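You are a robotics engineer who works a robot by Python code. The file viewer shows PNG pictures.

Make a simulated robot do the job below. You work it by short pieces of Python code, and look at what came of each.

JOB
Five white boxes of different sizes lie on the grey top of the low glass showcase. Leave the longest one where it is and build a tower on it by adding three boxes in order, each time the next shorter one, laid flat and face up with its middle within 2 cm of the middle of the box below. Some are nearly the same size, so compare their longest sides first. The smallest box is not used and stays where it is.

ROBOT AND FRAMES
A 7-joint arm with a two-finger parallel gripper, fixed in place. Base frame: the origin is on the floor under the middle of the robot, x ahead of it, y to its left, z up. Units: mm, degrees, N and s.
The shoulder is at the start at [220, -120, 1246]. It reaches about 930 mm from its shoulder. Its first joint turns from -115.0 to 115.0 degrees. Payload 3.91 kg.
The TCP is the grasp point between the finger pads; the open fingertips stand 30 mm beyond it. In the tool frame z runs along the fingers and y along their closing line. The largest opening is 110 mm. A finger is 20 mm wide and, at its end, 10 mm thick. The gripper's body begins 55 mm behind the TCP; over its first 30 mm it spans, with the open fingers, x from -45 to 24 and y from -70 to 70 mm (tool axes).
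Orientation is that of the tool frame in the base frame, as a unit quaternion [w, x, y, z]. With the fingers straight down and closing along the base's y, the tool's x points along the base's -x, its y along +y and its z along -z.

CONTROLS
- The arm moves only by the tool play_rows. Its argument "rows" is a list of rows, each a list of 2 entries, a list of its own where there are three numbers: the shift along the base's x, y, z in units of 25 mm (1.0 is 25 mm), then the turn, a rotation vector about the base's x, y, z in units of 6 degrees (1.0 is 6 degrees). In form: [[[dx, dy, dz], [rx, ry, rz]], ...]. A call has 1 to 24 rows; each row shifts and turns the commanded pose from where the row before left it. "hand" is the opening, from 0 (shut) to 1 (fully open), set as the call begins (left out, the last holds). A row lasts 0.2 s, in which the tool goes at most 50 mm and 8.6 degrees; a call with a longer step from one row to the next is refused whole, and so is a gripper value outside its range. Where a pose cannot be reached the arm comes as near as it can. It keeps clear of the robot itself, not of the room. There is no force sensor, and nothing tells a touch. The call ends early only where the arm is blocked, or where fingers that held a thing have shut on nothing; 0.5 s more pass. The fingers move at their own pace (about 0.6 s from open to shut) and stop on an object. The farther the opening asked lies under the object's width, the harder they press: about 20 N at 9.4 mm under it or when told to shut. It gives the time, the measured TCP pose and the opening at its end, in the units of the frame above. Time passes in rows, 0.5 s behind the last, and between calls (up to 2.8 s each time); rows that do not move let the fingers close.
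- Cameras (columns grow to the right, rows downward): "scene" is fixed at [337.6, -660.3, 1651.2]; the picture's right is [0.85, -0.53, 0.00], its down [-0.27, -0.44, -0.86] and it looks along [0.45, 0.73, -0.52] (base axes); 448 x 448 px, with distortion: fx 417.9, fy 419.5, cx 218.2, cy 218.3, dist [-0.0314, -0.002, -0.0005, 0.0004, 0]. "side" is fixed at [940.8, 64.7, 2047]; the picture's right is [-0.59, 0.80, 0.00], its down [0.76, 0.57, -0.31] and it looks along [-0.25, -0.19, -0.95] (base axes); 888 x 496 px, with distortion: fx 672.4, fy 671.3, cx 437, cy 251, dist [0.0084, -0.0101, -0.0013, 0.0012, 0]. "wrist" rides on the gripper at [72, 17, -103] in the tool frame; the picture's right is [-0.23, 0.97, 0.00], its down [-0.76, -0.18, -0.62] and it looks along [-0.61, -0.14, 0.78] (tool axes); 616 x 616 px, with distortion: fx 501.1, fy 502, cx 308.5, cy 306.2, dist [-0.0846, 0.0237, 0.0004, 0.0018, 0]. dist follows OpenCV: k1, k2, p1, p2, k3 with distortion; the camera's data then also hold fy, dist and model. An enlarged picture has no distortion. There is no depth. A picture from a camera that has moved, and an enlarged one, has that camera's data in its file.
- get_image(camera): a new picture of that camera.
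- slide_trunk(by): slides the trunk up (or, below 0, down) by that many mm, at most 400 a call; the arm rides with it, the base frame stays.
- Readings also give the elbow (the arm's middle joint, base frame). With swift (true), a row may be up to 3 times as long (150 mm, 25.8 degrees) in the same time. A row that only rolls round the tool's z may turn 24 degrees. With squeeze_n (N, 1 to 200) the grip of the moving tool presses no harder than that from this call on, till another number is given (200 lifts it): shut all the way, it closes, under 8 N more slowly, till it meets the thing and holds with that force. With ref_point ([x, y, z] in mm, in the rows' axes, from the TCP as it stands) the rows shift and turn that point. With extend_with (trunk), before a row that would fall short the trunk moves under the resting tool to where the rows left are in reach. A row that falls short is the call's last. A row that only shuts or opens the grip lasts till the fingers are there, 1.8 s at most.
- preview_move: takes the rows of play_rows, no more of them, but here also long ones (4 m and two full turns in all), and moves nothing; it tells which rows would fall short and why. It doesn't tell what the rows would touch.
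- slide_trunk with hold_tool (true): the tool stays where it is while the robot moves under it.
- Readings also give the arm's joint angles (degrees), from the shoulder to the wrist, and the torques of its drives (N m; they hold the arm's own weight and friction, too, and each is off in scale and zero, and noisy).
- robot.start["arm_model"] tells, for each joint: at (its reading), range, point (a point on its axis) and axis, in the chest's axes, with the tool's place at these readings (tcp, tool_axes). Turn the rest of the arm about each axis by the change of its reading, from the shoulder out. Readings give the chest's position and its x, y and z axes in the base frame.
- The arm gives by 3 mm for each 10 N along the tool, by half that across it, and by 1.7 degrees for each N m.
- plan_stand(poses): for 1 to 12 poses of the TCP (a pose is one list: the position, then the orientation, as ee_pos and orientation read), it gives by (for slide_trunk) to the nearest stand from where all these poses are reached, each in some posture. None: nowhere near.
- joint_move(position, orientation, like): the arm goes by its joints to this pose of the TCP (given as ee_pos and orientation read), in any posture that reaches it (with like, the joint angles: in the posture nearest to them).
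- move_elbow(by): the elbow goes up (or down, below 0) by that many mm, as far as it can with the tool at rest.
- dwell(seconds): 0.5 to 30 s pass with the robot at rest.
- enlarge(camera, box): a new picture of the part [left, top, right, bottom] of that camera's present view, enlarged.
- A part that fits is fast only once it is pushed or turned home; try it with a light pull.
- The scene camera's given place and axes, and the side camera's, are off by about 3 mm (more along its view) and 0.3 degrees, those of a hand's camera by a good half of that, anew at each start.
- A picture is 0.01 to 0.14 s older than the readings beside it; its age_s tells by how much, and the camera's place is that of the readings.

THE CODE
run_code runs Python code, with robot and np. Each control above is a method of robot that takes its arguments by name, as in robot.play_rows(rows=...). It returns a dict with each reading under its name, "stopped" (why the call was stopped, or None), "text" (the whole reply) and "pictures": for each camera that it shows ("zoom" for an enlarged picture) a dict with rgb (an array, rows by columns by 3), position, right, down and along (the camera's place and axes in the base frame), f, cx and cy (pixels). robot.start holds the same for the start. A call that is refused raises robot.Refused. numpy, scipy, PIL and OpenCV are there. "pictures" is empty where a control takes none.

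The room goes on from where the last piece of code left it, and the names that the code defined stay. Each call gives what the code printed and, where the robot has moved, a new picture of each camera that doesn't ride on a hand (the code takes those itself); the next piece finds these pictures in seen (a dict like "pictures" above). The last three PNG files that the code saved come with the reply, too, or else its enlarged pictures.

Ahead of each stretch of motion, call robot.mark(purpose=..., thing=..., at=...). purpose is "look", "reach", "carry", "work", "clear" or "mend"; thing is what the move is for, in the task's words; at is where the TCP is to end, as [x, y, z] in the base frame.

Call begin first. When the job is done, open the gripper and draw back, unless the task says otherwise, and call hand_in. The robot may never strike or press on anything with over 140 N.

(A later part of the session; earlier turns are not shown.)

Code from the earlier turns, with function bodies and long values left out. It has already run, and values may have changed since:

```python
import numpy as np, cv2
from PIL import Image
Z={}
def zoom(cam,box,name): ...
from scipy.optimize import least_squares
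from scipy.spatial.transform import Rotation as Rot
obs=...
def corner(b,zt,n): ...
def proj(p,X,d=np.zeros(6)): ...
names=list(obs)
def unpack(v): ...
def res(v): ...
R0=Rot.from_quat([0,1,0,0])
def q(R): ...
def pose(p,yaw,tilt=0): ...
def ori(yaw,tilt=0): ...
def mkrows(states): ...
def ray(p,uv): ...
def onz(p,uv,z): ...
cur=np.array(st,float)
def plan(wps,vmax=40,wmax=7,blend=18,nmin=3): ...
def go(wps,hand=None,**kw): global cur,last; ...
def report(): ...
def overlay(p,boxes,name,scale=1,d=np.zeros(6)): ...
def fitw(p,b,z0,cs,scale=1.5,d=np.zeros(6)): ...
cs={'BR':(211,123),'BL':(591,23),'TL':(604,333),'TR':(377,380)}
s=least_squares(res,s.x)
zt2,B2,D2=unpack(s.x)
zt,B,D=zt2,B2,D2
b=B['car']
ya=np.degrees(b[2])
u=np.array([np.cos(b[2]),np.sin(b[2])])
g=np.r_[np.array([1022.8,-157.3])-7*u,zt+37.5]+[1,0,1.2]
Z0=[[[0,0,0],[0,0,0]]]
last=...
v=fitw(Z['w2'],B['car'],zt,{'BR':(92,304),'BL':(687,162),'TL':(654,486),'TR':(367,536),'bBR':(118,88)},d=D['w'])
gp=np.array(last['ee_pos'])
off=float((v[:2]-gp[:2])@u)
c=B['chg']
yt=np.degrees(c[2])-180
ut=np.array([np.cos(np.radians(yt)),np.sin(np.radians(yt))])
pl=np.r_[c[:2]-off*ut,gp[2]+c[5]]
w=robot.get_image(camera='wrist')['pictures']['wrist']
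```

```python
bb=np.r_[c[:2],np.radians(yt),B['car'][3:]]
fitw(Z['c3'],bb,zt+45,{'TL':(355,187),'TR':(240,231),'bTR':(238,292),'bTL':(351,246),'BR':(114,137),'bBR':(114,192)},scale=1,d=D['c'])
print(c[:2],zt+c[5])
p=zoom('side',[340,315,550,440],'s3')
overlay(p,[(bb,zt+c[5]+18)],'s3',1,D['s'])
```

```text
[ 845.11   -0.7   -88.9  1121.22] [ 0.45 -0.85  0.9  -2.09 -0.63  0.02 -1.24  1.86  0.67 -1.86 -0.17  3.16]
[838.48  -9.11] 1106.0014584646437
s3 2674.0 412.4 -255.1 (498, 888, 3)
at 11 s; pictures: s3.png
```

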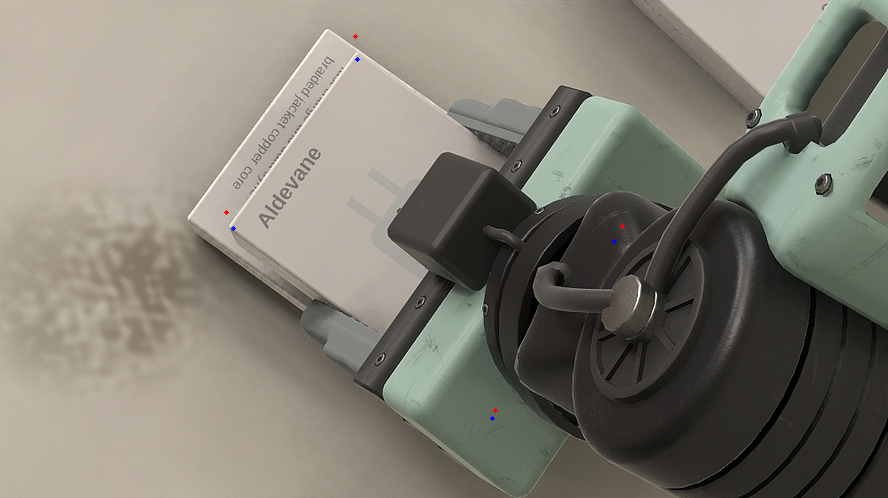

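```python
def fitm(b,z0,views):
    def f(v):
        bb=np.r_[v[:3],b[3:]]
        return np.concatenate([proj(Z[im],corner(bb,v[3],k),D[im[0]])-uv for im,cs in views.items() for k,uv in cs.items()])
    r=least_squares(f,np.r_[b[:3],z0]); o=r.x.copy(); o[2]=np.degrees(o[2]); print(o,r.fun); return r.x
v=fitm(bb,zt+45,{'c3':{'TL':(355,187),'TR':(240,231),'bTR':(238,292),'bTL':(351,246),'BR':(114,137),'bBR':(114,192)},'s3':{'TR':(358,52),'TL':(230,229)}})
v2=fitm(c,zt,{'c3':{'TL':(85,217),'bTL':(84,257),'BL':(247,349),'bBL':(246,395),'BR':(377,296),'bBR':(374,340)},'s3':{'BL':(328,29),'BR':(188,218)}})
```

```text
[ 841.92   -4.75  -88.96 1124.47] [ 1.15 -0.96  0.76 -1.99 -0.79  0.54 -0.59  2.15 -0.06 -2.41 -0.89  2.99
  0.44 -0.08 -0.57  0.29]
[ 838.18   -9.04   90.94 1079.48] [ 0.03 -0.33  0.84  1.59  0.14  0.5  -1.54 -0.94  0.88 -0.09 -0.61 -0.56
  0.17 -1.06 -0.41  1.05]
at 11 s; pictures: none, as the robot has not moved
```

```python
pl=cur[:3]+[-3.4,-4.1,-18.4]
robot.mark(purpose='carry',thing='CAR PLUG box onto the longest box',at=pl.tolist())
go([[*pl,yt,30]],vmax=10)
err=np.array(last['ee_pos'])-cur[:3]
if last['stopped'] is None and err[2]<2.5:
    robot.mark(purpose='clear',thing='CAR PLUG box',at=pl.tolist())
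    last=robot.play_rows(rows=Z0,hand=1); report()
zoom('scene',[200,180,300,280],'c4');zoom('side',[340,315,550,440],'s4');
```

```text
cmd [ 834.97   -5.31 1145.34  -89.24   30.  ] err [-0.67  2.41  1.16] [ 0.16 -0.06  0.26] grip 72.3 stopped None t 12.2
[-38.7, 59.4, -41.1, 63.2, 5.6, 71.8, 99.7] [1.51, -21.7, -4.02, -4.54, -0.46, 0.24, -0.08] [221.3, 0.1, 1245.3]
cmd [ 834.97   -5.31 1145.34  -89.24   30.  ] err [-1.07  0.01 -1.84] [0.08 0.02 0.24] grip 110.0 stopped None t 13.0
[-38.7, 59.4, -41.0, 63.6, 5.6, 71.4, 99.7] [0.02, -24.36, -4.66, -5.66, -0.57, 0.05, -0.01] [221.5, 0.1, 1245.1]
c4 1869.8 81.3 171.7 (448, 448, 3)
s4 2674.0 412.4 -255.1 (498, 888, 3)
at 13 s; pictures: scene, side, c4.png, s4.png
```

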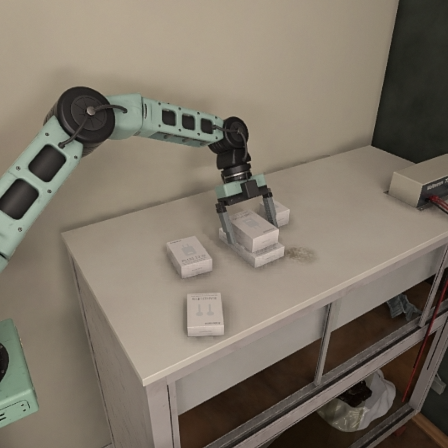

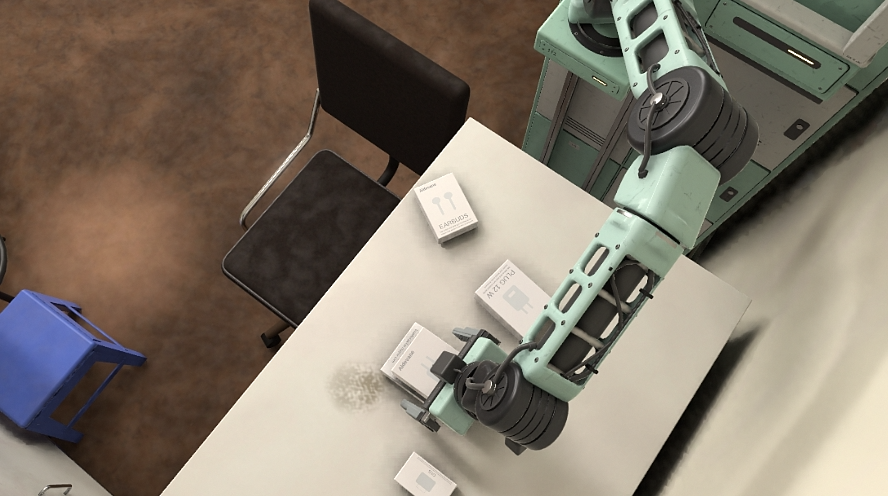

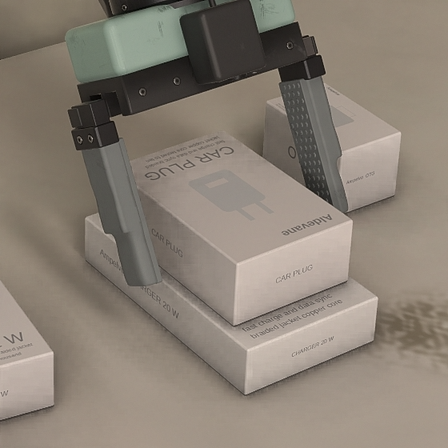

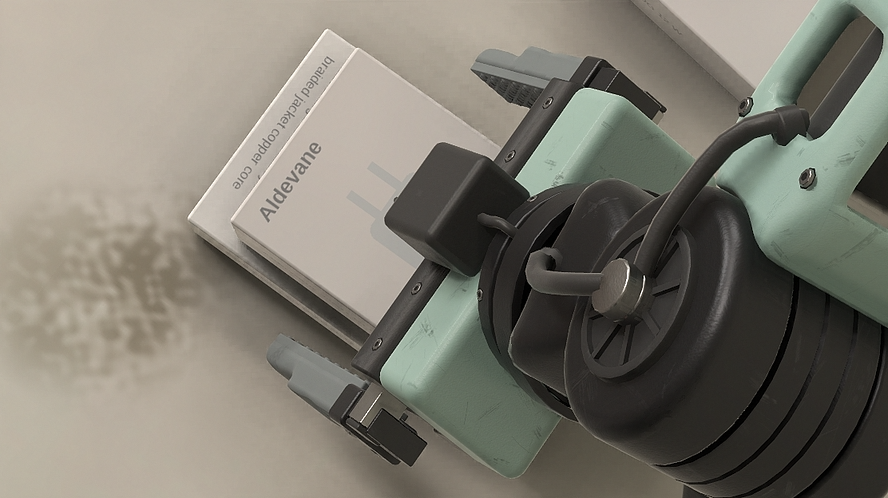

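```python
b=B['plug']; ya=np.degrees(b[2])-180
g=np.r_[b[:2],zt+37]
wps=[[cur[0],cur[1]+8,1212,yt,24],[g[0]+8,g[1],1212,ya+1,2],[*g[:2],1165,ya,0]]
print(plan(wps,blend=16))
robot.mark(purpose='reach',thing='PLUG 12 W box (third longest)',at=g.tolist())
go(wps,blend=16)
w=robot.get_image(camera='wrist')['pictures']['wrist']; Z['w5']=w
overlay(w,[(B['plug'],zt)],'w5',1.5,D['w'])
zoom('scene',[140,170,300,300],'c5');zoom('side',[370,240,620,440],'s5');
```

```text
[[ 834.97   -5.31 1145.34  -89.24   30.  ]
 [ 834.97   -4.09 1155.48  -89.24   29.09]
 [ 834.88   -1.34 1178.3   -89.24   27.02]
 [ 823.24    3.41 1209.14  -89.85   22.44]
 [ 785.55    7.15 1212.    -91.81   16.34]
 [ 747.41   10.58 1212.    -93.79   10.43]
 [ 709.34   13.99 1210.56  -95.79    4.5 ]
 [ 690.14   15.42 1190.75  -97.03    1.21]
 [ 686.35   15.48 1172.55  -97.45    0.33]
 [ 685.04   15.49 1165.    -97.62    0.  ]]
cmd [ 685.04   15.49 1165.    -97.62    0.  ] err [-3.64  0.01 -0.8 ] [ 0.08 -0.09 -0.09] grip 110.0 stopped None t 15.3
[-44.1, 30.9, -36.4, 105.9, 23.3, 50.8, 94.2] [0.58, -16.8, -2.46, -5.82, 0.1, -0.1, -0.03] [221.2, -0.1, 1245.1]
c5 1167.0 218.9 177.2 (448, 448, 3)
s5 1671.6 300.1 27.3 (498, 888, 3)
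at 15 s; pictures: scene, side, w5.png, c5.png, s5.png
```

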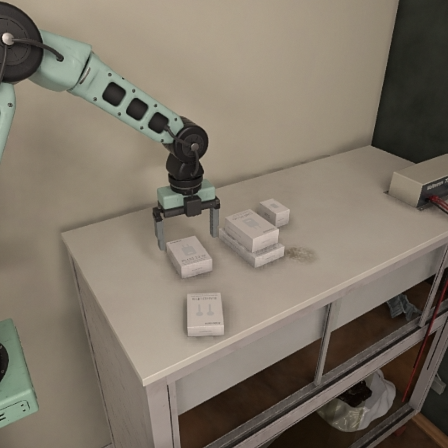

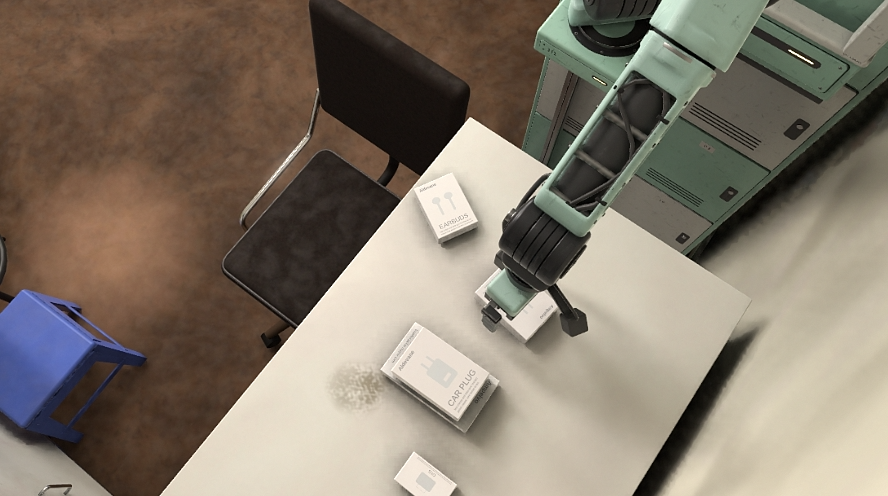

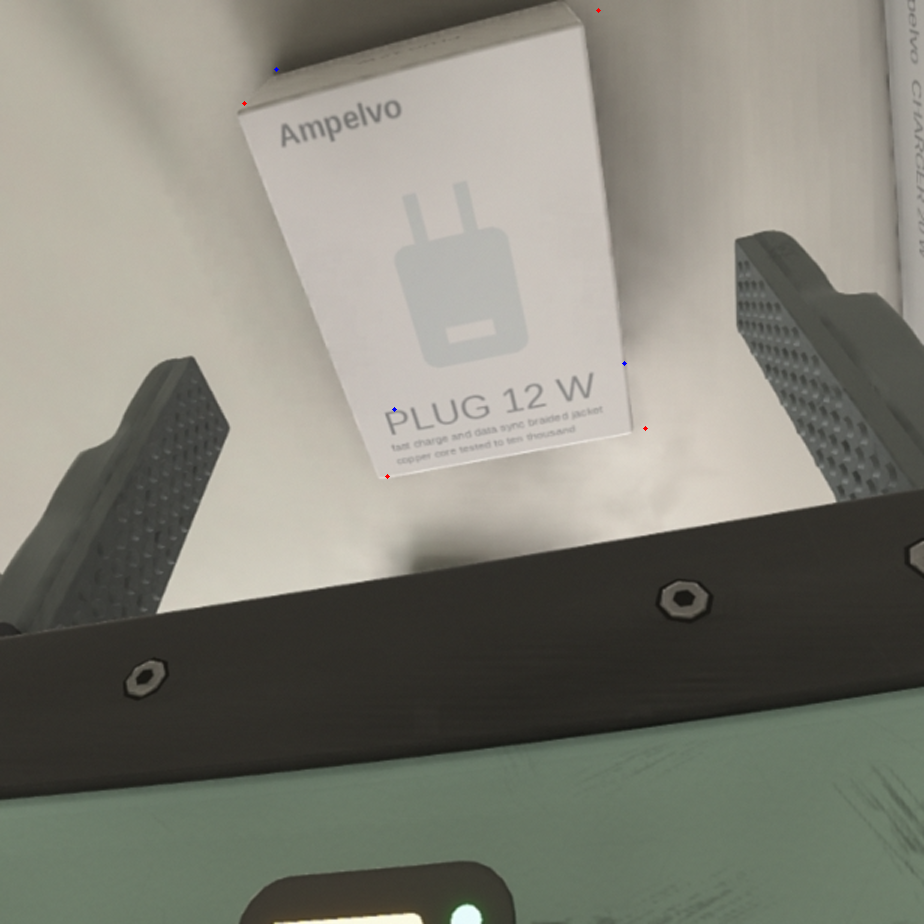

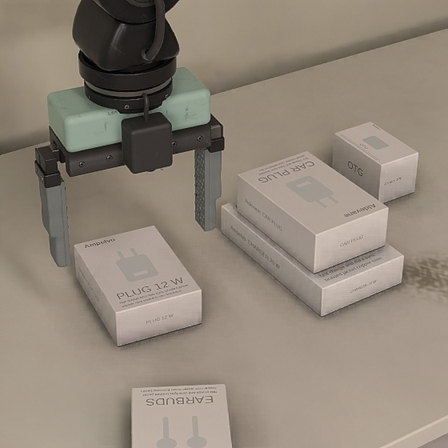

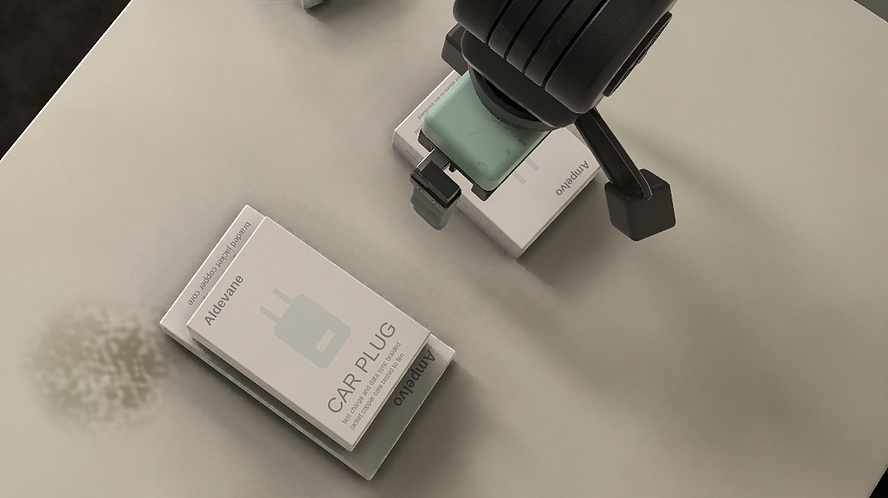

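```python
vp=fitw(Z['w5'],B['plug'],zt,{'TL':(238,113),'TR':(584,24),'BR':(633,432),'BL':(380,479)},d=D['w'])
vcar=fitm(bb,zt+27,{'s5':{'TR':(266,216),'TL':(186,325),'BL':(352,448),'BR':(432,335)},'c5':{'TR':(315,236),'TL':(388,208),'bTR':(314,274),'bTL':(386,245),'BR':(238,174)}})
```

```text
[ 681.99   13.78   82.25 1076.51] [ 0.16  0.51  0.14 -0.17  0.44 -0.25 -0.86 -0.18]
[ 838.74   -8.06  -89.52 1107.11] [ 0.77  1.18  0.69  0.03 -0.21 -0.71 -1.71 -0.51  0.79 -1.17  0.09 -0.24
 -0.36 -0.19 -1.43  0.9   0.3   0.13]
at 15 s; pictures: none, as the robot has not moved
```

```python
g=np.array([683.8,13.9,1114.0])
robot.mark(purpose='reach',thing='PLUG 12 W box (third longest)',at=g.tolist())
go([[*g,ya,0]],vmax=25)
if last['stopped'] is None:
    last=robot.play_rows(rows=Z0,hand=0,squeeze_n=18); report()
gp=np.array(last['ee_pos'])
w=robot.get_image(camera='wrist')['pictures']['wrist']; Z['w6']=w
overlay(w,[(np.r_[vp[:3],B['plug'][3:]],vp[3])],'w6',1.5,D['w'])
zoom('scene',[140,200,240,300],'c6');
```

```text
cmd [ 683.8    13.9  1114.    -97.62    0.  ] err [-1.4 -0.6 -0.8] [ 0.08 -0.09 -0.09] grip 110.0 stopped None t 16.5
[-41.2, 35.5, -33.1, 108.0, 27.1, 44.3, 90.8] [0.39, -17.46, -2.55, -5.17, 0.11, -0.1, -0.03] [221.2, -0.1, 1245.1]
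cmd [ 683.8    13.9  1114.    -97.62    0.  ] err [-1.3 -1.  -0.3] [ 0.    0.   -0.09] grip 69.5 stopped None t 18.3
[-41.2, 35.5, -33.1, 108.0, 27.0, 44.5, 90.8] [0.47, -17.32, -2.45, -5.68, 0.12, 0.08, -0.03] [221.3, -0.1, 1245.1]
c6 1868.2 350.4 82.4 (448, 448, 3)
at 18 s; pictures: scene, side, w6.png, c6.png
```

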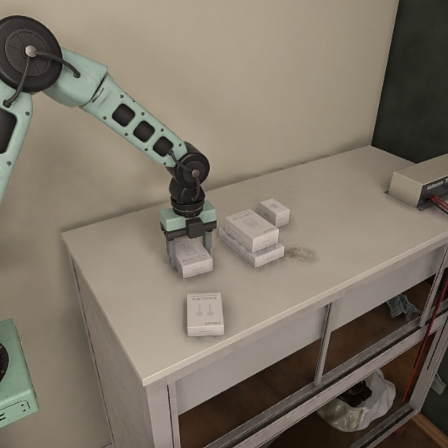

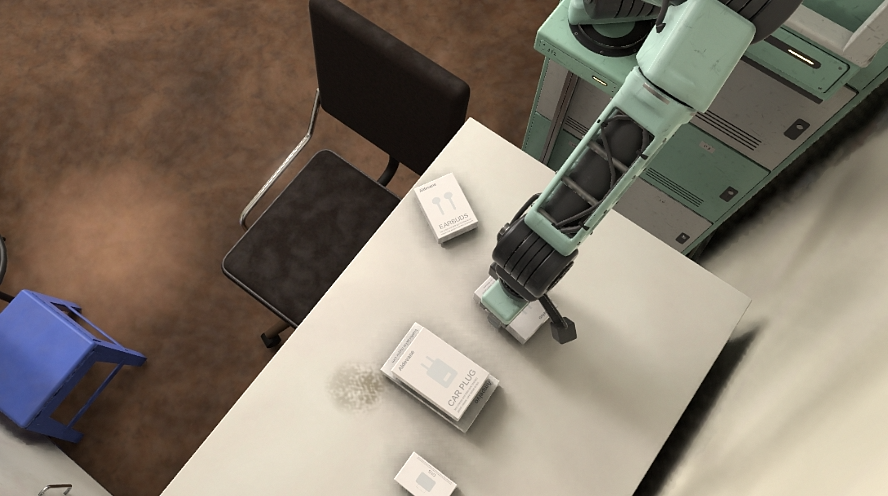

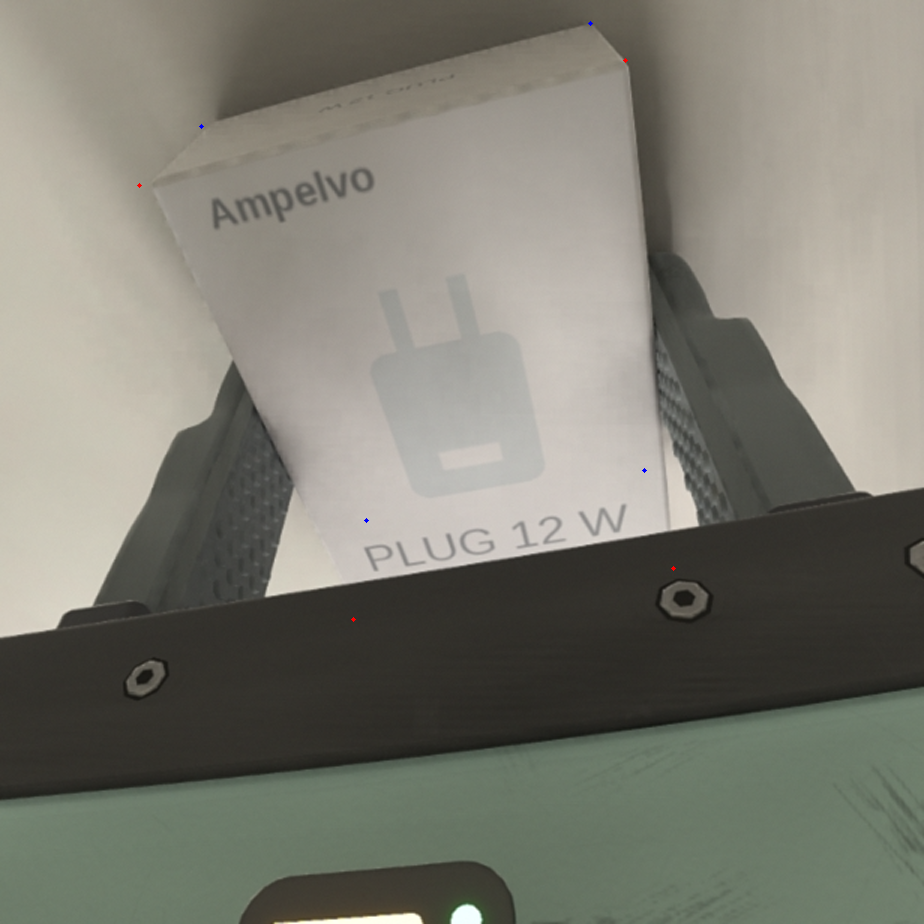

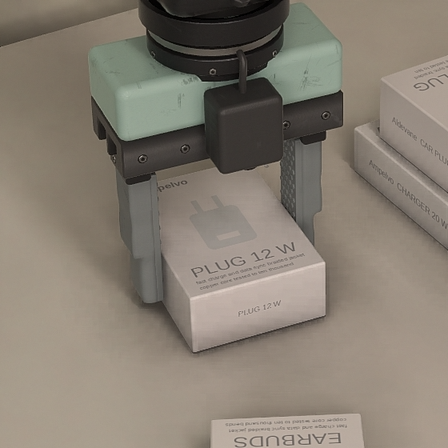

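```python
pl=np.array([836.3,-11,gp[2]+27.3+37.0])
robot.mark(purpose='carry',thing='PLUG 12 W box onto the CAR PLUG box',at=pl.tolist())
go([[cur[0]+6,cur[1],pl[2]+38,ya+1,0],[pl[0]-8,pl[1]+1,pl[2]+38,yt,0],[*pl[:2],pl[2]+16,yt,0]],blend=16)
w=robot.get_image(camera='wrist')['pictures']['wrist']; Z['w7']=w
overlay(w,[(np.r_[vcar[:3],B['car'][3:]],vcar[3])],'w7',1.5,D['w'])
zoom('scene',[200,170,300,270],'c7');zoom('side',[340,315,550,440],'s7');
```

```text
cmd [ 836.3   -11.   1194.    -89.24    0.  ] err [-82.1  14.4  21.2] [-0.16  0.32 -3.76] grip 27.5 stopped stopped in row 6: the held thing left the tool; the commanded pose is now the measured one t 20.2
[-36.3, 35.6, -35.1, 87.3, 21.7, 64.3, 89.7] [-0.57, -19.16, -2.74, -6.86, 0.01, -0.01, 0.06] [221.3, -0.1, 1245.1]
c7 1869.8 81.3 216.1 (448, 448, 3)
s7 2674.0 412.4 -255.1 (498, 888, 3)
at 21 s; pictures: scene, side, w7.png, c7.png, s7.png
```

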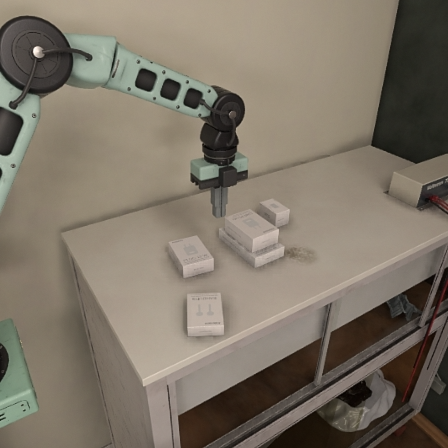

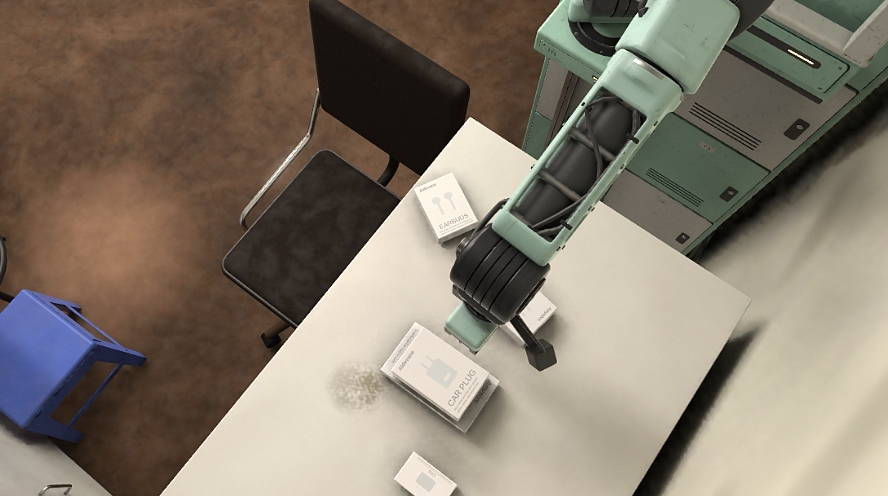

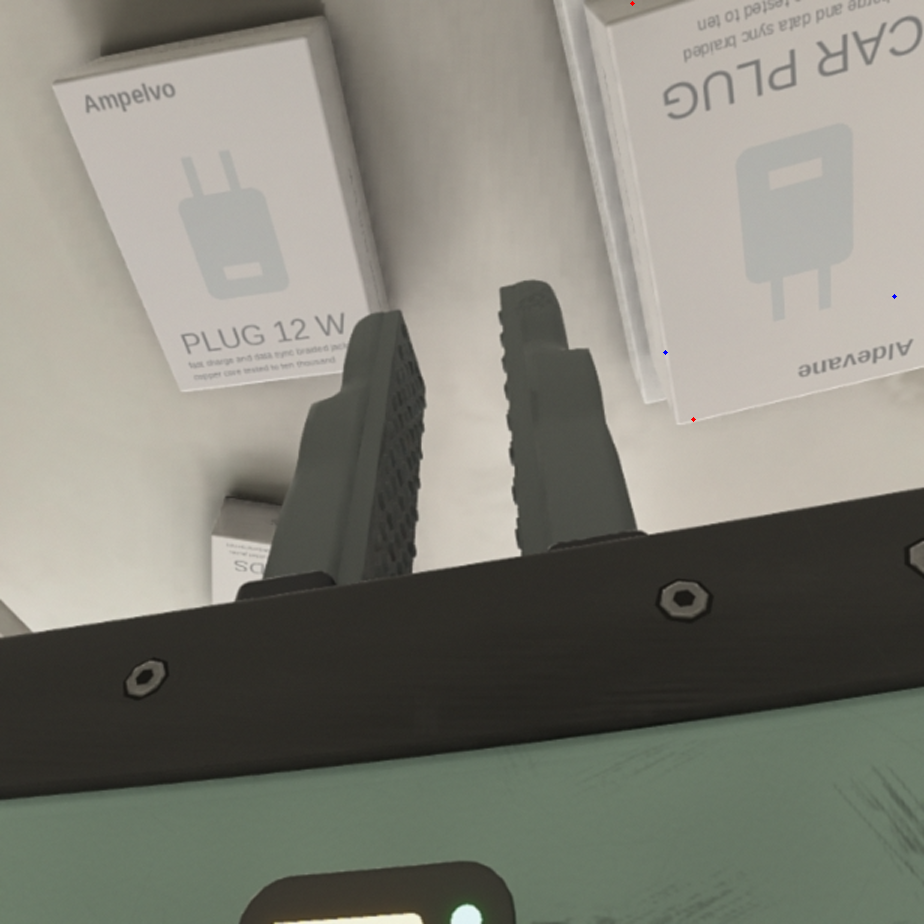

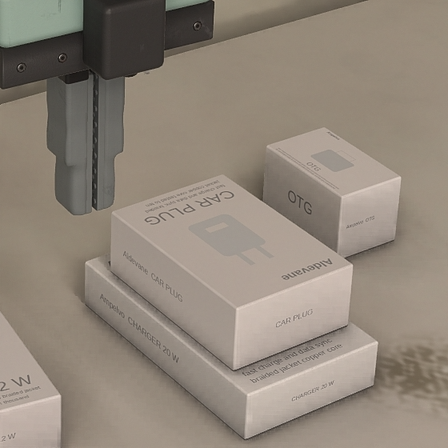

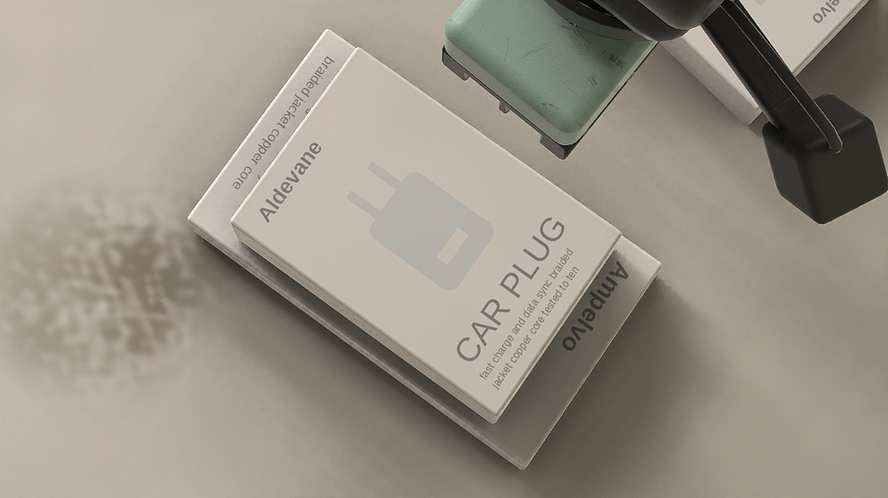

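```python
print(last['text'])
w,x,y,z=last['orientation']; Rm=Rot.from_quat([x,y,z,w])
print((Rm*R0.inv()).as_euler('ZYX',degrees=True))
zoom('scene',[153,220,228,295],'c8');zoom('wrist',[10,0,290,280],'w8');zoom('side',[440,255,600,350],'s8');
```

```text
time_s: 20.2
ee_pos: [754.2, 3.4, 1215.2]
orientation: [-0.001, 0.725, 0.688, -0.003]
grip_width: 27.5
joint angles: [-36.3, 35.6, -35.1, 87.3, 21.7, 64.3, 89.7]
joint torques: [-0.57, -19.16, -2.74, -6.86, 0.01, -0.01, 0.06]
elbow: [432.9, 8.3, 1538.2]
joints allow a turn about the tool's z of: [110.0, -320.0]
trunk travel left (down, up): [-821.0, 169.0]
chest position: [221.3, -0.1, 1245.1]
chest axes: [[1.0, 0.0, -0.0011], [0.0, 1.0, 0.0003], [0.0011, -0.0003, 1.0]]
stopped in row 6: the held thing left the tool; the commanded pose is now the measured one
[-93.    -0.17  -0.32]
c8 2492.4 389.7 -9.6 (448, 448, 3)
w8 1034.0 654.1 669.2 (616, 616, 3)
s8 3519.5 9.9 -21.0 (498, 888, 3)
at 21 s; pictures: c8.png, w8.png, s8.png
```

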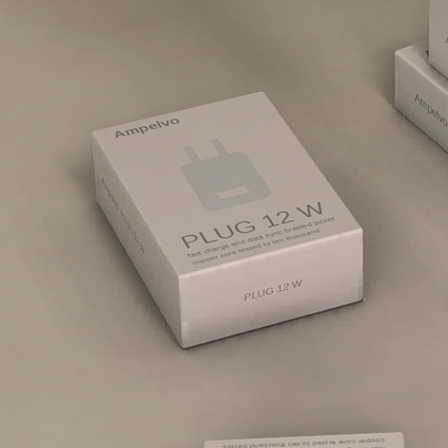

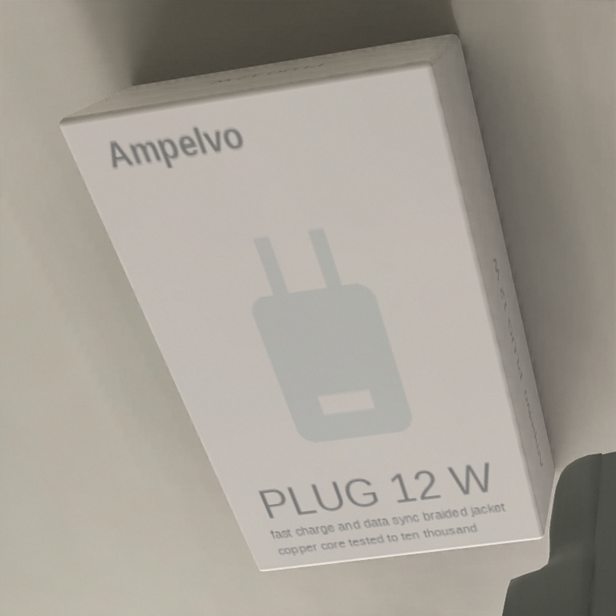

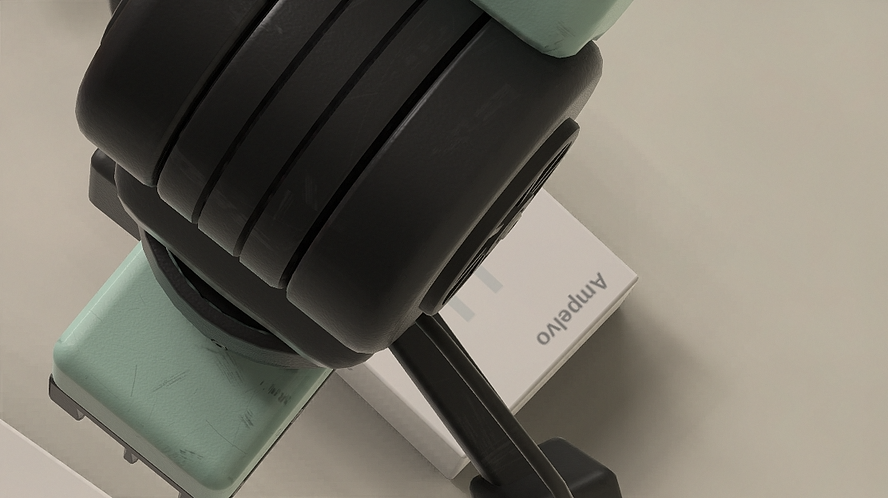

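```python
vp=fitw(Z['w8'],B['plug'],zt,{'TL':(59,122),'TR':(433,63),'BR':(544,537),'BL':(260,572),'bTR':(458,34)},scale=1,d=D['w'])
ve=fitm(B['plug'],zt,{'c8':{'TL':(92,132),'TR':(263,91),'BR':(364,230),'BL':(179,277),'bBL':(182,349),'bBR':(362,300)},'s8':{'TL':(638,277)}})
cur=np.array([754.2,3.4,1215.2,-93,0.])
ya=np.degrees(vp[2])-180
g=np.r_[(vp[:2]+ve[:2]+[-3,-1.7])/2+[1.3,0.5],1112.5]
sts=plan([[g[0]+6,g[1],1205,ya,0],[*g[:2],1160,ya,0]],vmax=22,blend=14)
print(g);print(sts)
rows=mkrows(sts)
rows[0][1]=(np.array(rows[0][1])+np.degrees((ori(-93,0)*Rm.inv()).as_rotvec())/6).tolist()
robot.mark(purpose='mend',thing='PLUG 12 W box that slipped from the fingers',at=g.tolist())
last=robot.play_rows(rows=rows,hand=1,squeeze_n=200); cur=sts[-1].copy(); report()
w=robot.get_image(camera='wrist')['pictures']['wrist']; Z['w9']=w
overlay(w,[(np.r_[vp[:3],B['plug'][3:]],vp[3])],'w9',1.5,D['w'])
```

```text
[ 686.76   12.21   81.5  1075.85] [-0.5   0.2  -0.57 -0.72  0.68  0.06 -0.23 -0.78  0.81  1.19]
[ 689.29   14.71   81.45 1078.82] [ 0.15 -0.24  0.28  0.46 -1.54 -0.5  -0.02  0.19  0.65 -0.07  0.71  0.2
  0.12 -0.1 ]
[ 687.82   13.11 1112.5 ]
[[ 754.2     3.4  1215.2   -93.      0.  ]
 [ 749.19    4.21 1214.35  -93.46    0.  ]
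 [ 737.92    6.02 1212.45  -94.48    0.  ]
 [ 720.4     8.83 1209.36  -96.08    0.  ]
 [ 702.35   11.68 1203.52  -97.68    0.  ]
 [ 692.26   12.99 1187.75  -98.43    0.  ]
 [ 689.62   13.1  1173.11  -98.49    0.  ]
 [ 688.34   13.11 1163.82  -98.5     0.  ]
 [ 687.82   13.11 1160.    -98.5     0.  ]]
cmd [ 687.82   13.11 1160.    -98.5     0.  ] err [-2.12 -2.51  1.9 ] [ 0.24 -0.1   0.06] grip 109.7 stopped None t 23.0
[-42.3, 31.3, -35.2, 105.3, 23.1, 50.5, 94.3] [0.02, -16.95, -2.54, -6.29, 0.02, 0.06, 0.02] [221.2, -0.1, 1245.1]
at 23 s; pictures: scene, side, w9.png
```

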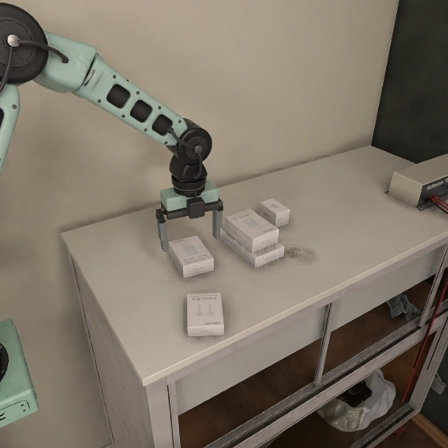

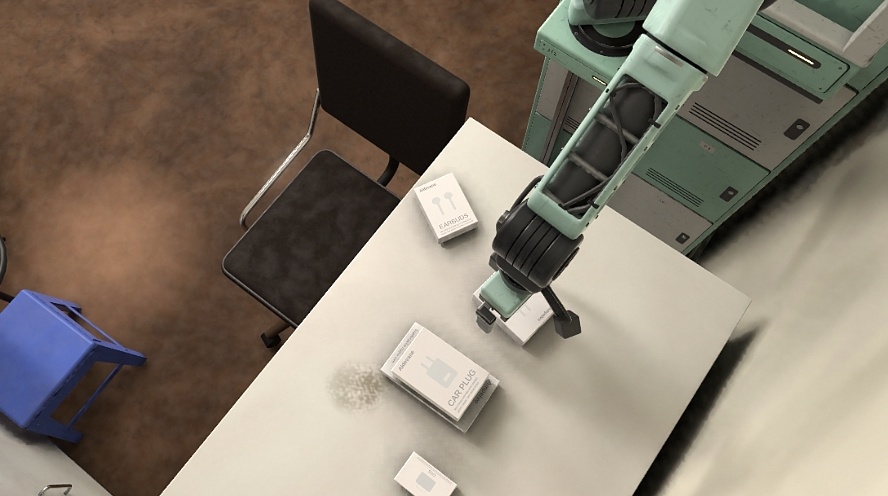

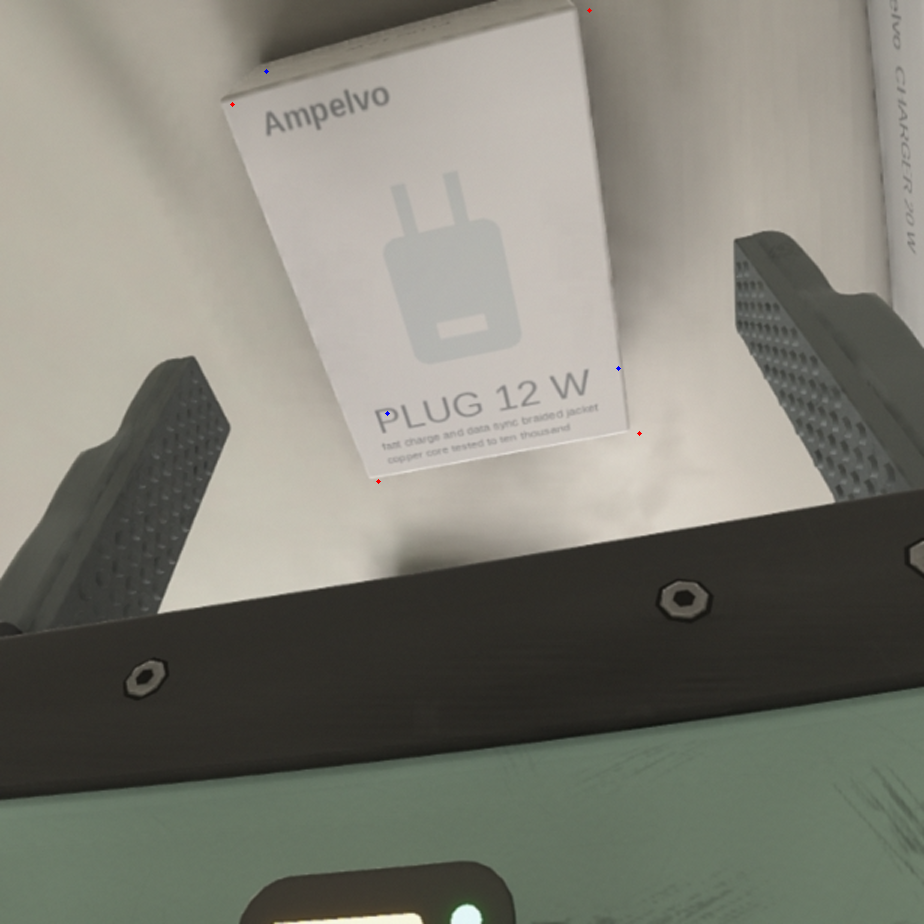

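```python
vp2=fitw(Z['w9'],B['plug'],zt,{'TL':(221,100),'TR':(576,9),'BR':(629,430),'BL':(371,478)},d=D['w'])
g=np.array([687.3,14.0,1111.0])
robot.mark(purpose='mend',thing='PLUG 12 W box that slipped from the fingers',at=g.tolist())
go([[*g,ya,0]],vmax=20)
if last['stopped'] is None:
    last=robot.play_rows(rows=Z0,hand=0); report()
gp=np.array(last['ee_pos'])
w=robot.get_image(camera='wrist')['pictures']['wrist']; Z['w10']=w
overlay(w,[(np.r_[vp[:3],B['plug'][3:]],vp[3])],'w10',1.5,D['w'])
zoom('scene',[140,200,240,300],'c10');
```

```text
[ 684.72   13.27   81.47 1074.62] [ 0.7   1.27  0.24 -0.97  0.2  -0.14 -1.46 -0.17]
cmd [ 687.3   14.  1111.   -98.5    0. ] err [-2.  -0.8  0.1] [0.25 0.06 0.22] grip 109.7 stopped None t 24.3
[-40.2, 35.8, -32.1, 107.5, 26.7, 44.2, 91.7] [0.33, -17.78, -2.41, -5.21, 0.11, -0.09, -0.03] [221.2, -0.1, 1245.1]
cmd [ 687.3   14.  1111.   -98.5    0. ] err [-2.2 -1.1  0.2] [ 0.16 -0.01 -0.1 ] grip 69.5 stopped None t 25.8
[-40.3, 35.7, -32.2, 107.6, 26.7, 44.2, 92.1] [-0.2, -18.29, -2.9, -5.29, -0.01, -0.09, -0.01] [221.2, -0.1, 1245.1]
c10 1868.2 350.4 82.4 (448, 448, 3)
at 26 s; pictures: scene, side, w10.png, c10.png
```

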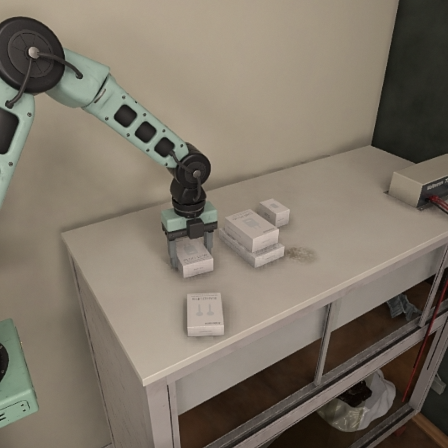

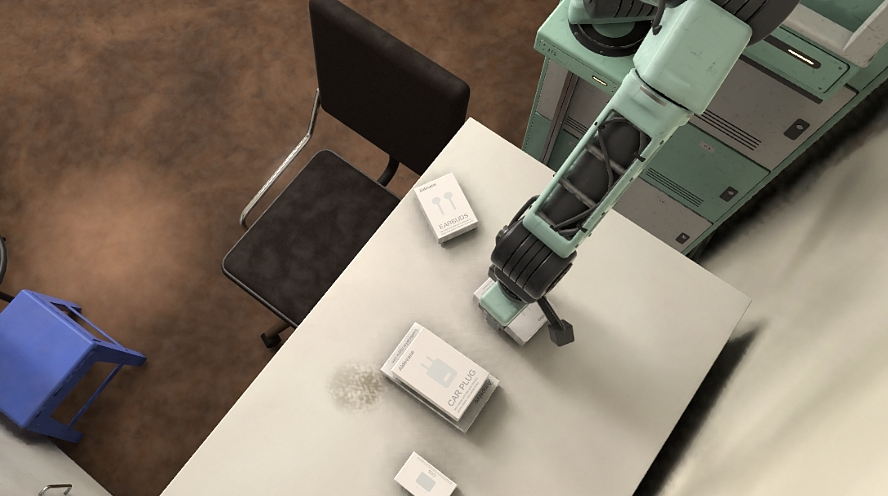

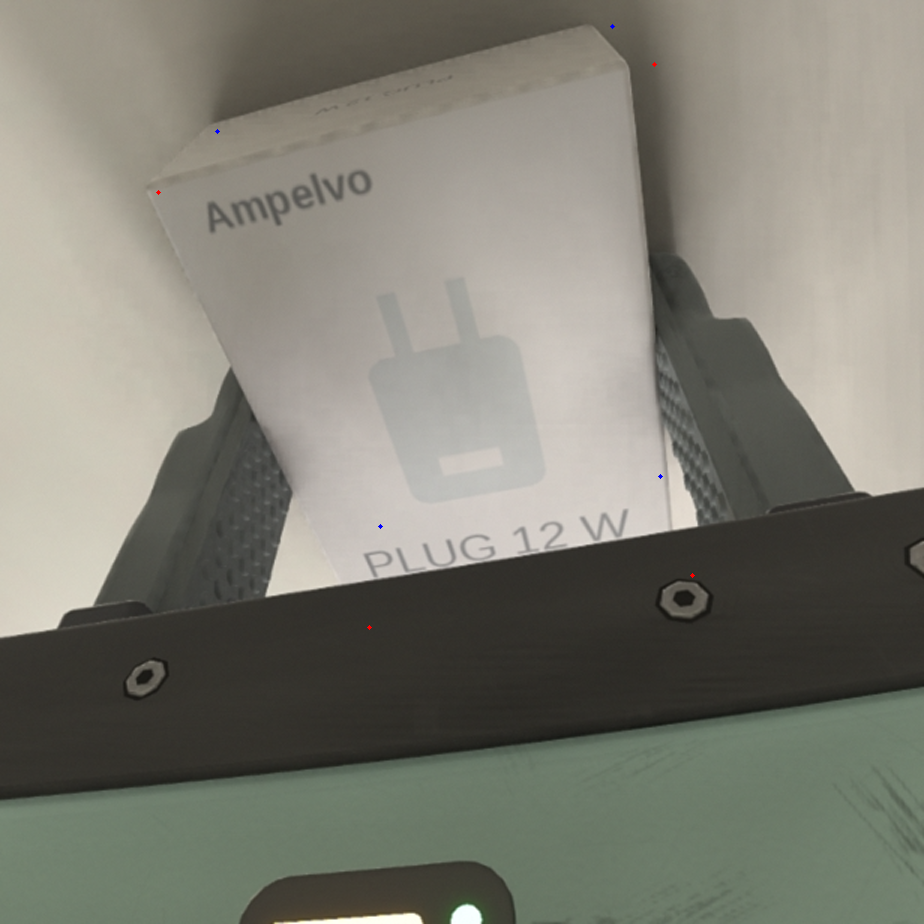

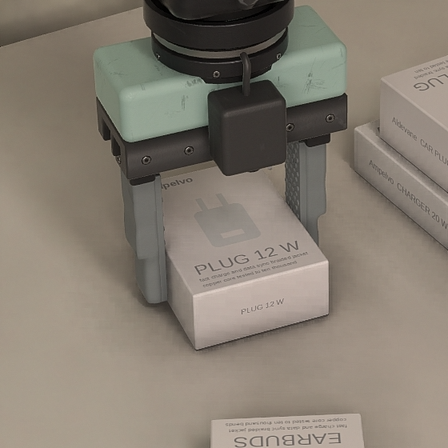

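```python
pl=np.array([837.0,-10.5,cur[2]+27.3+37.0])
robot.mark(purpose='carry',thing='PLUG 12 W box onto the CAR PLUG box',at=pl.tolist())
go([[cur[0],cur[1],cur[2]+22,ya,0]],vmax=10)
w=robot.get_image(camera='wrist')['pictures']['wrist']; Z['w11']=w
Image.fromarray(w['rgb']).save('w11.png')
def shift(a,b,box):
    l,t,r,bt=box
    A=cv2.cvtColor(a['rgb'],cv2.COLOR_RGB2GRAY); Bb=cv2.cvtColor(b['rgb'],cv2.COLOR_RGB2GRAY)
    m=cv2.matchTemplate(Bb,A[t:bt,l:r],cv2.TM_CCOEFF_NORMED); _,mx,_,loc=cv2.minMaxLoc(m)
    return loc[0]-l,loc[1]-t,round(mx,2)
print(shift(Z['w10'],w,(130,105,255,160)),shift(Z['w10'],w,(300,335,425,362)))
```

```text
cmd [ 687.3   14.  1133.   -98.5    0. ] err [-2.3 -1.2  0.3] [ 0.07 -0.09 -0.1 ] grip 69.5 stopped None t 27.1
[-41.3, 33.7, -33.5, 106.7, 25.0, 46.9, 93.5] [0.03, -17.41, -2.74, -5.72, 0.04, -0.1, 0.01] [221.2, -0.1, 1245.1]
(0, 0, 0.99) (0, 0, 1.0)
at 27 s; pictures: scene, side, w11.png
```

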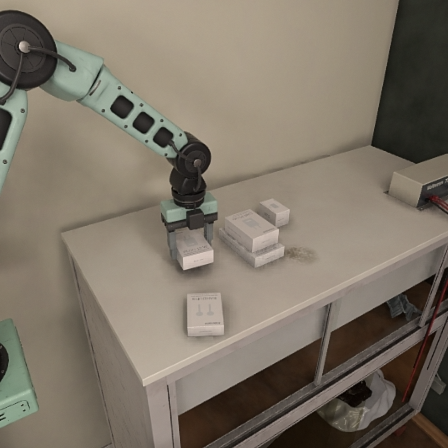

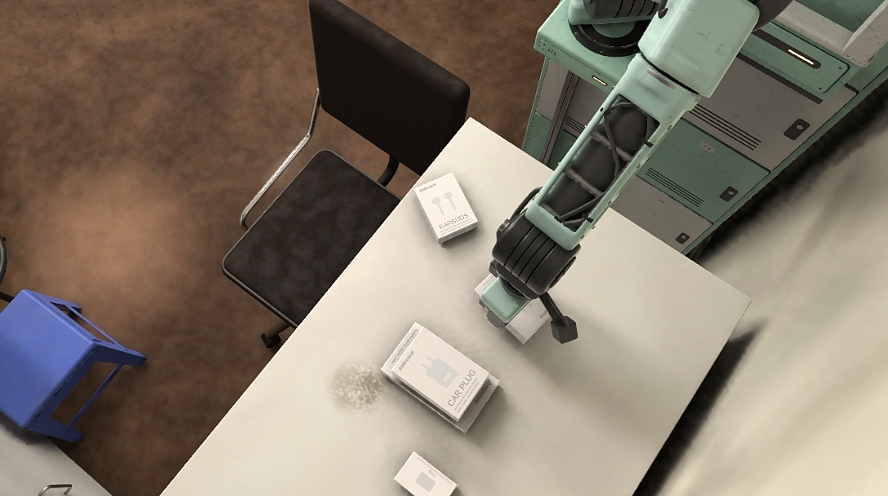

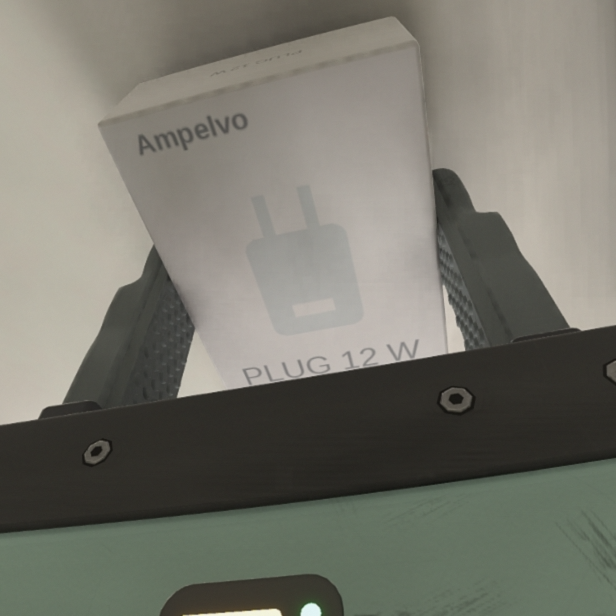

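```python
robot.mark(purpose='carry',thing='PLUG 12 W box onto the CAR PLUG box',at=pl.tolist())
go([[cur[0]+10,cur[1]-1,pl[2]+28,ya+1,0],[pl[0]-10,pl[1]+1,pl[2]+28,yt,0],[*pl[:2],pl[2]+15,yt,0]],blend=16,vmax=24)
w=robot.get_image(camera='wrist')['pictures']['wrist']; Z['w12']=w
print(shift(Z['w10'],w,(130,105,255,160)),shift(Z['w10'],w,(300,335,425,362)))
Image.fromarray(w['rgb']).save('w12.png')
zoom('scene',[200,170,300,270],'c12');zoom('side',[340,315,550,440],'s12');
```

```text
cmd [ 837.    -10.5  1190.3   -89.24    0.  ] err [-1.7  0.3 -0.2] [-0.08  0.08 -0.12] grip 69.5 stopped None t 29.7
[-26.0, 48.1, -30.5, 67.1, 23.5, 70.7, 85.7] [0.12, -23.43, -2.94, -6.94, 0.02, -0.05, 0.05] [221.6, -0.1, 1245.0]
(0, 0, 0.91) (0, 0, 0.99)
c12 1869.8 81.3 216.1 (448, 448, 3)
s12 2674.0 412.4 -255.1 (498, 888, 3)
at 30 s; pictures: scene, side, w12.png, c12.png, s12.png
```

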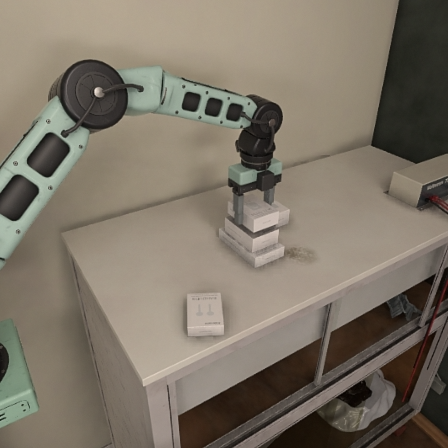

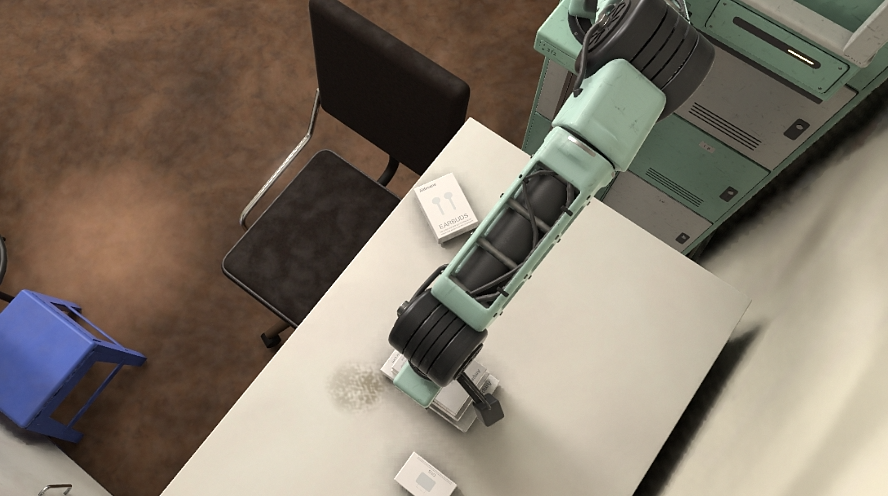

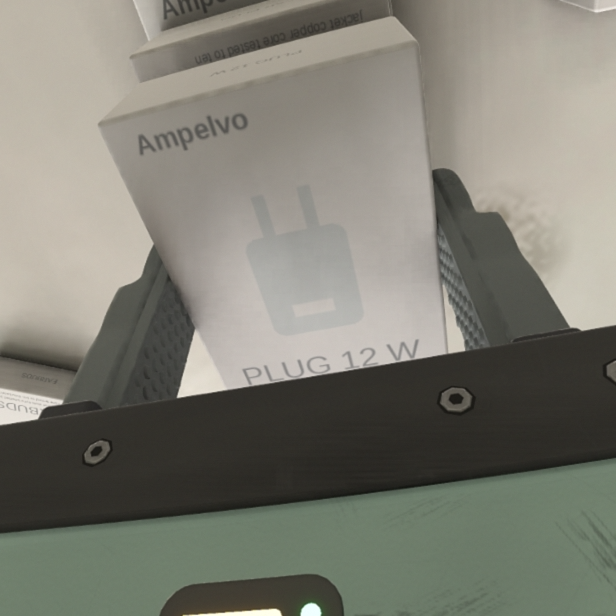

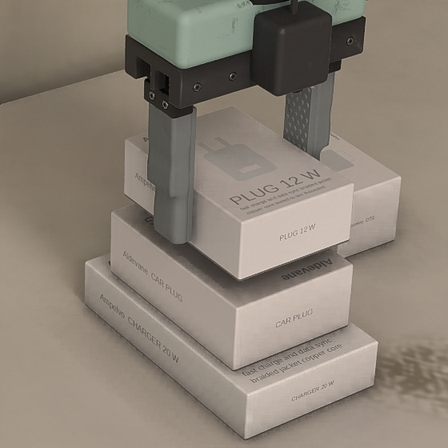

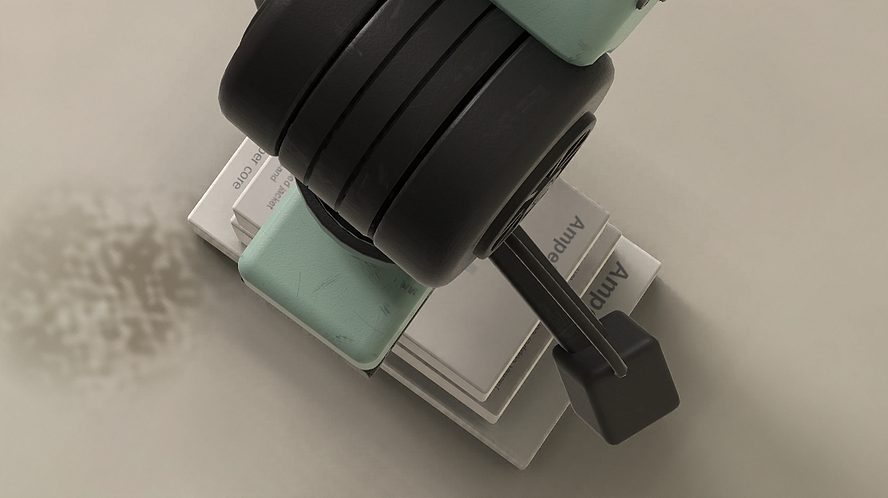

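```python
bp=np.r_[c[:3],B['plug'][3:]]
v=fitm(bp,zt+80,{'c12':{'BL':(241,224),'BR':(354,182),'bBL':(239,280),'bBR':(350,237),'TL':(125,140)},'s12':{'BR':(233,207),'TR':(486,394),'TL':(610,215)}})
gap=v[3]-(vcar[3]+B['car'][5]); dxy=vcar[:2]-v[:2]; print(gap,dxy)
if 12<gap<18 and np.abs(dxy).max()<6:
    pl=cur[:3]+np.r_[dxy,-(gap+15)/2-0.3]
    robot.mark(purpose='carry',thing='PLUG 12 W box onto the CAR PLUG box',at=pl.tolist())
    go([[*pl,yt,0]],vmax=9)
    if last['stopped'] is None:
        robot.mark(purpose='clear',thing='PLUG 12 W box',at=pl.tolist())
        last=robot.play_rows(rows=Z0,hand=1); report()
zoom('scene',[200,170,300,270],'c13');zoom('side',[340,315,550,440],'s13');
```

```text
[ 840.21   -8.82   90.58 1157.68] [-0.72 -1.1   0.49  0.96 -1.85 -0.07 -0.55  1.71 -1.11 -1.43 -1.41  2.33
 -2.15  1.2   1.31 -2.82]
13.26510992768749 [-1.47  0.76]
cmd [ 835.53   -9.74 1175.87  -89.24    0.  ] err [-0.03  0.94  2.33] [ 0.16  0.   -0.12] grip 69.5 stopped None t 30.6
[-26.0, 48.4, -30.1, 68.6, 23.9, 68.8, 85.3] [-0.69, -20.77, -2.66, -5.18, -0.15, 0.09, 0.05] [221.3, -0.2, 1245.2]
cmd [ 835.53   -9.74 1175.87  -89.24    0.  ] err [-2.43 -0.26 -1.37] [ 0.24  0.08 -0.12] grip 109.4 stopped None t 31.5
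[-26.1, 48.5, -30.0, 68.8, 23.9, 68.6, 85.3] [0.26, -22.81, -2.82, -6.52, 0.05, -0.1, -0.01] [221.5, -0.1, 1245.0]
c13 1869.8 81.3 216.1 (448, 448, 3)
s13 2674.0 412.4 -255.1 (498, 888, 3)
at 32 s; pictures: scene, side, c13.png, s13.png
```

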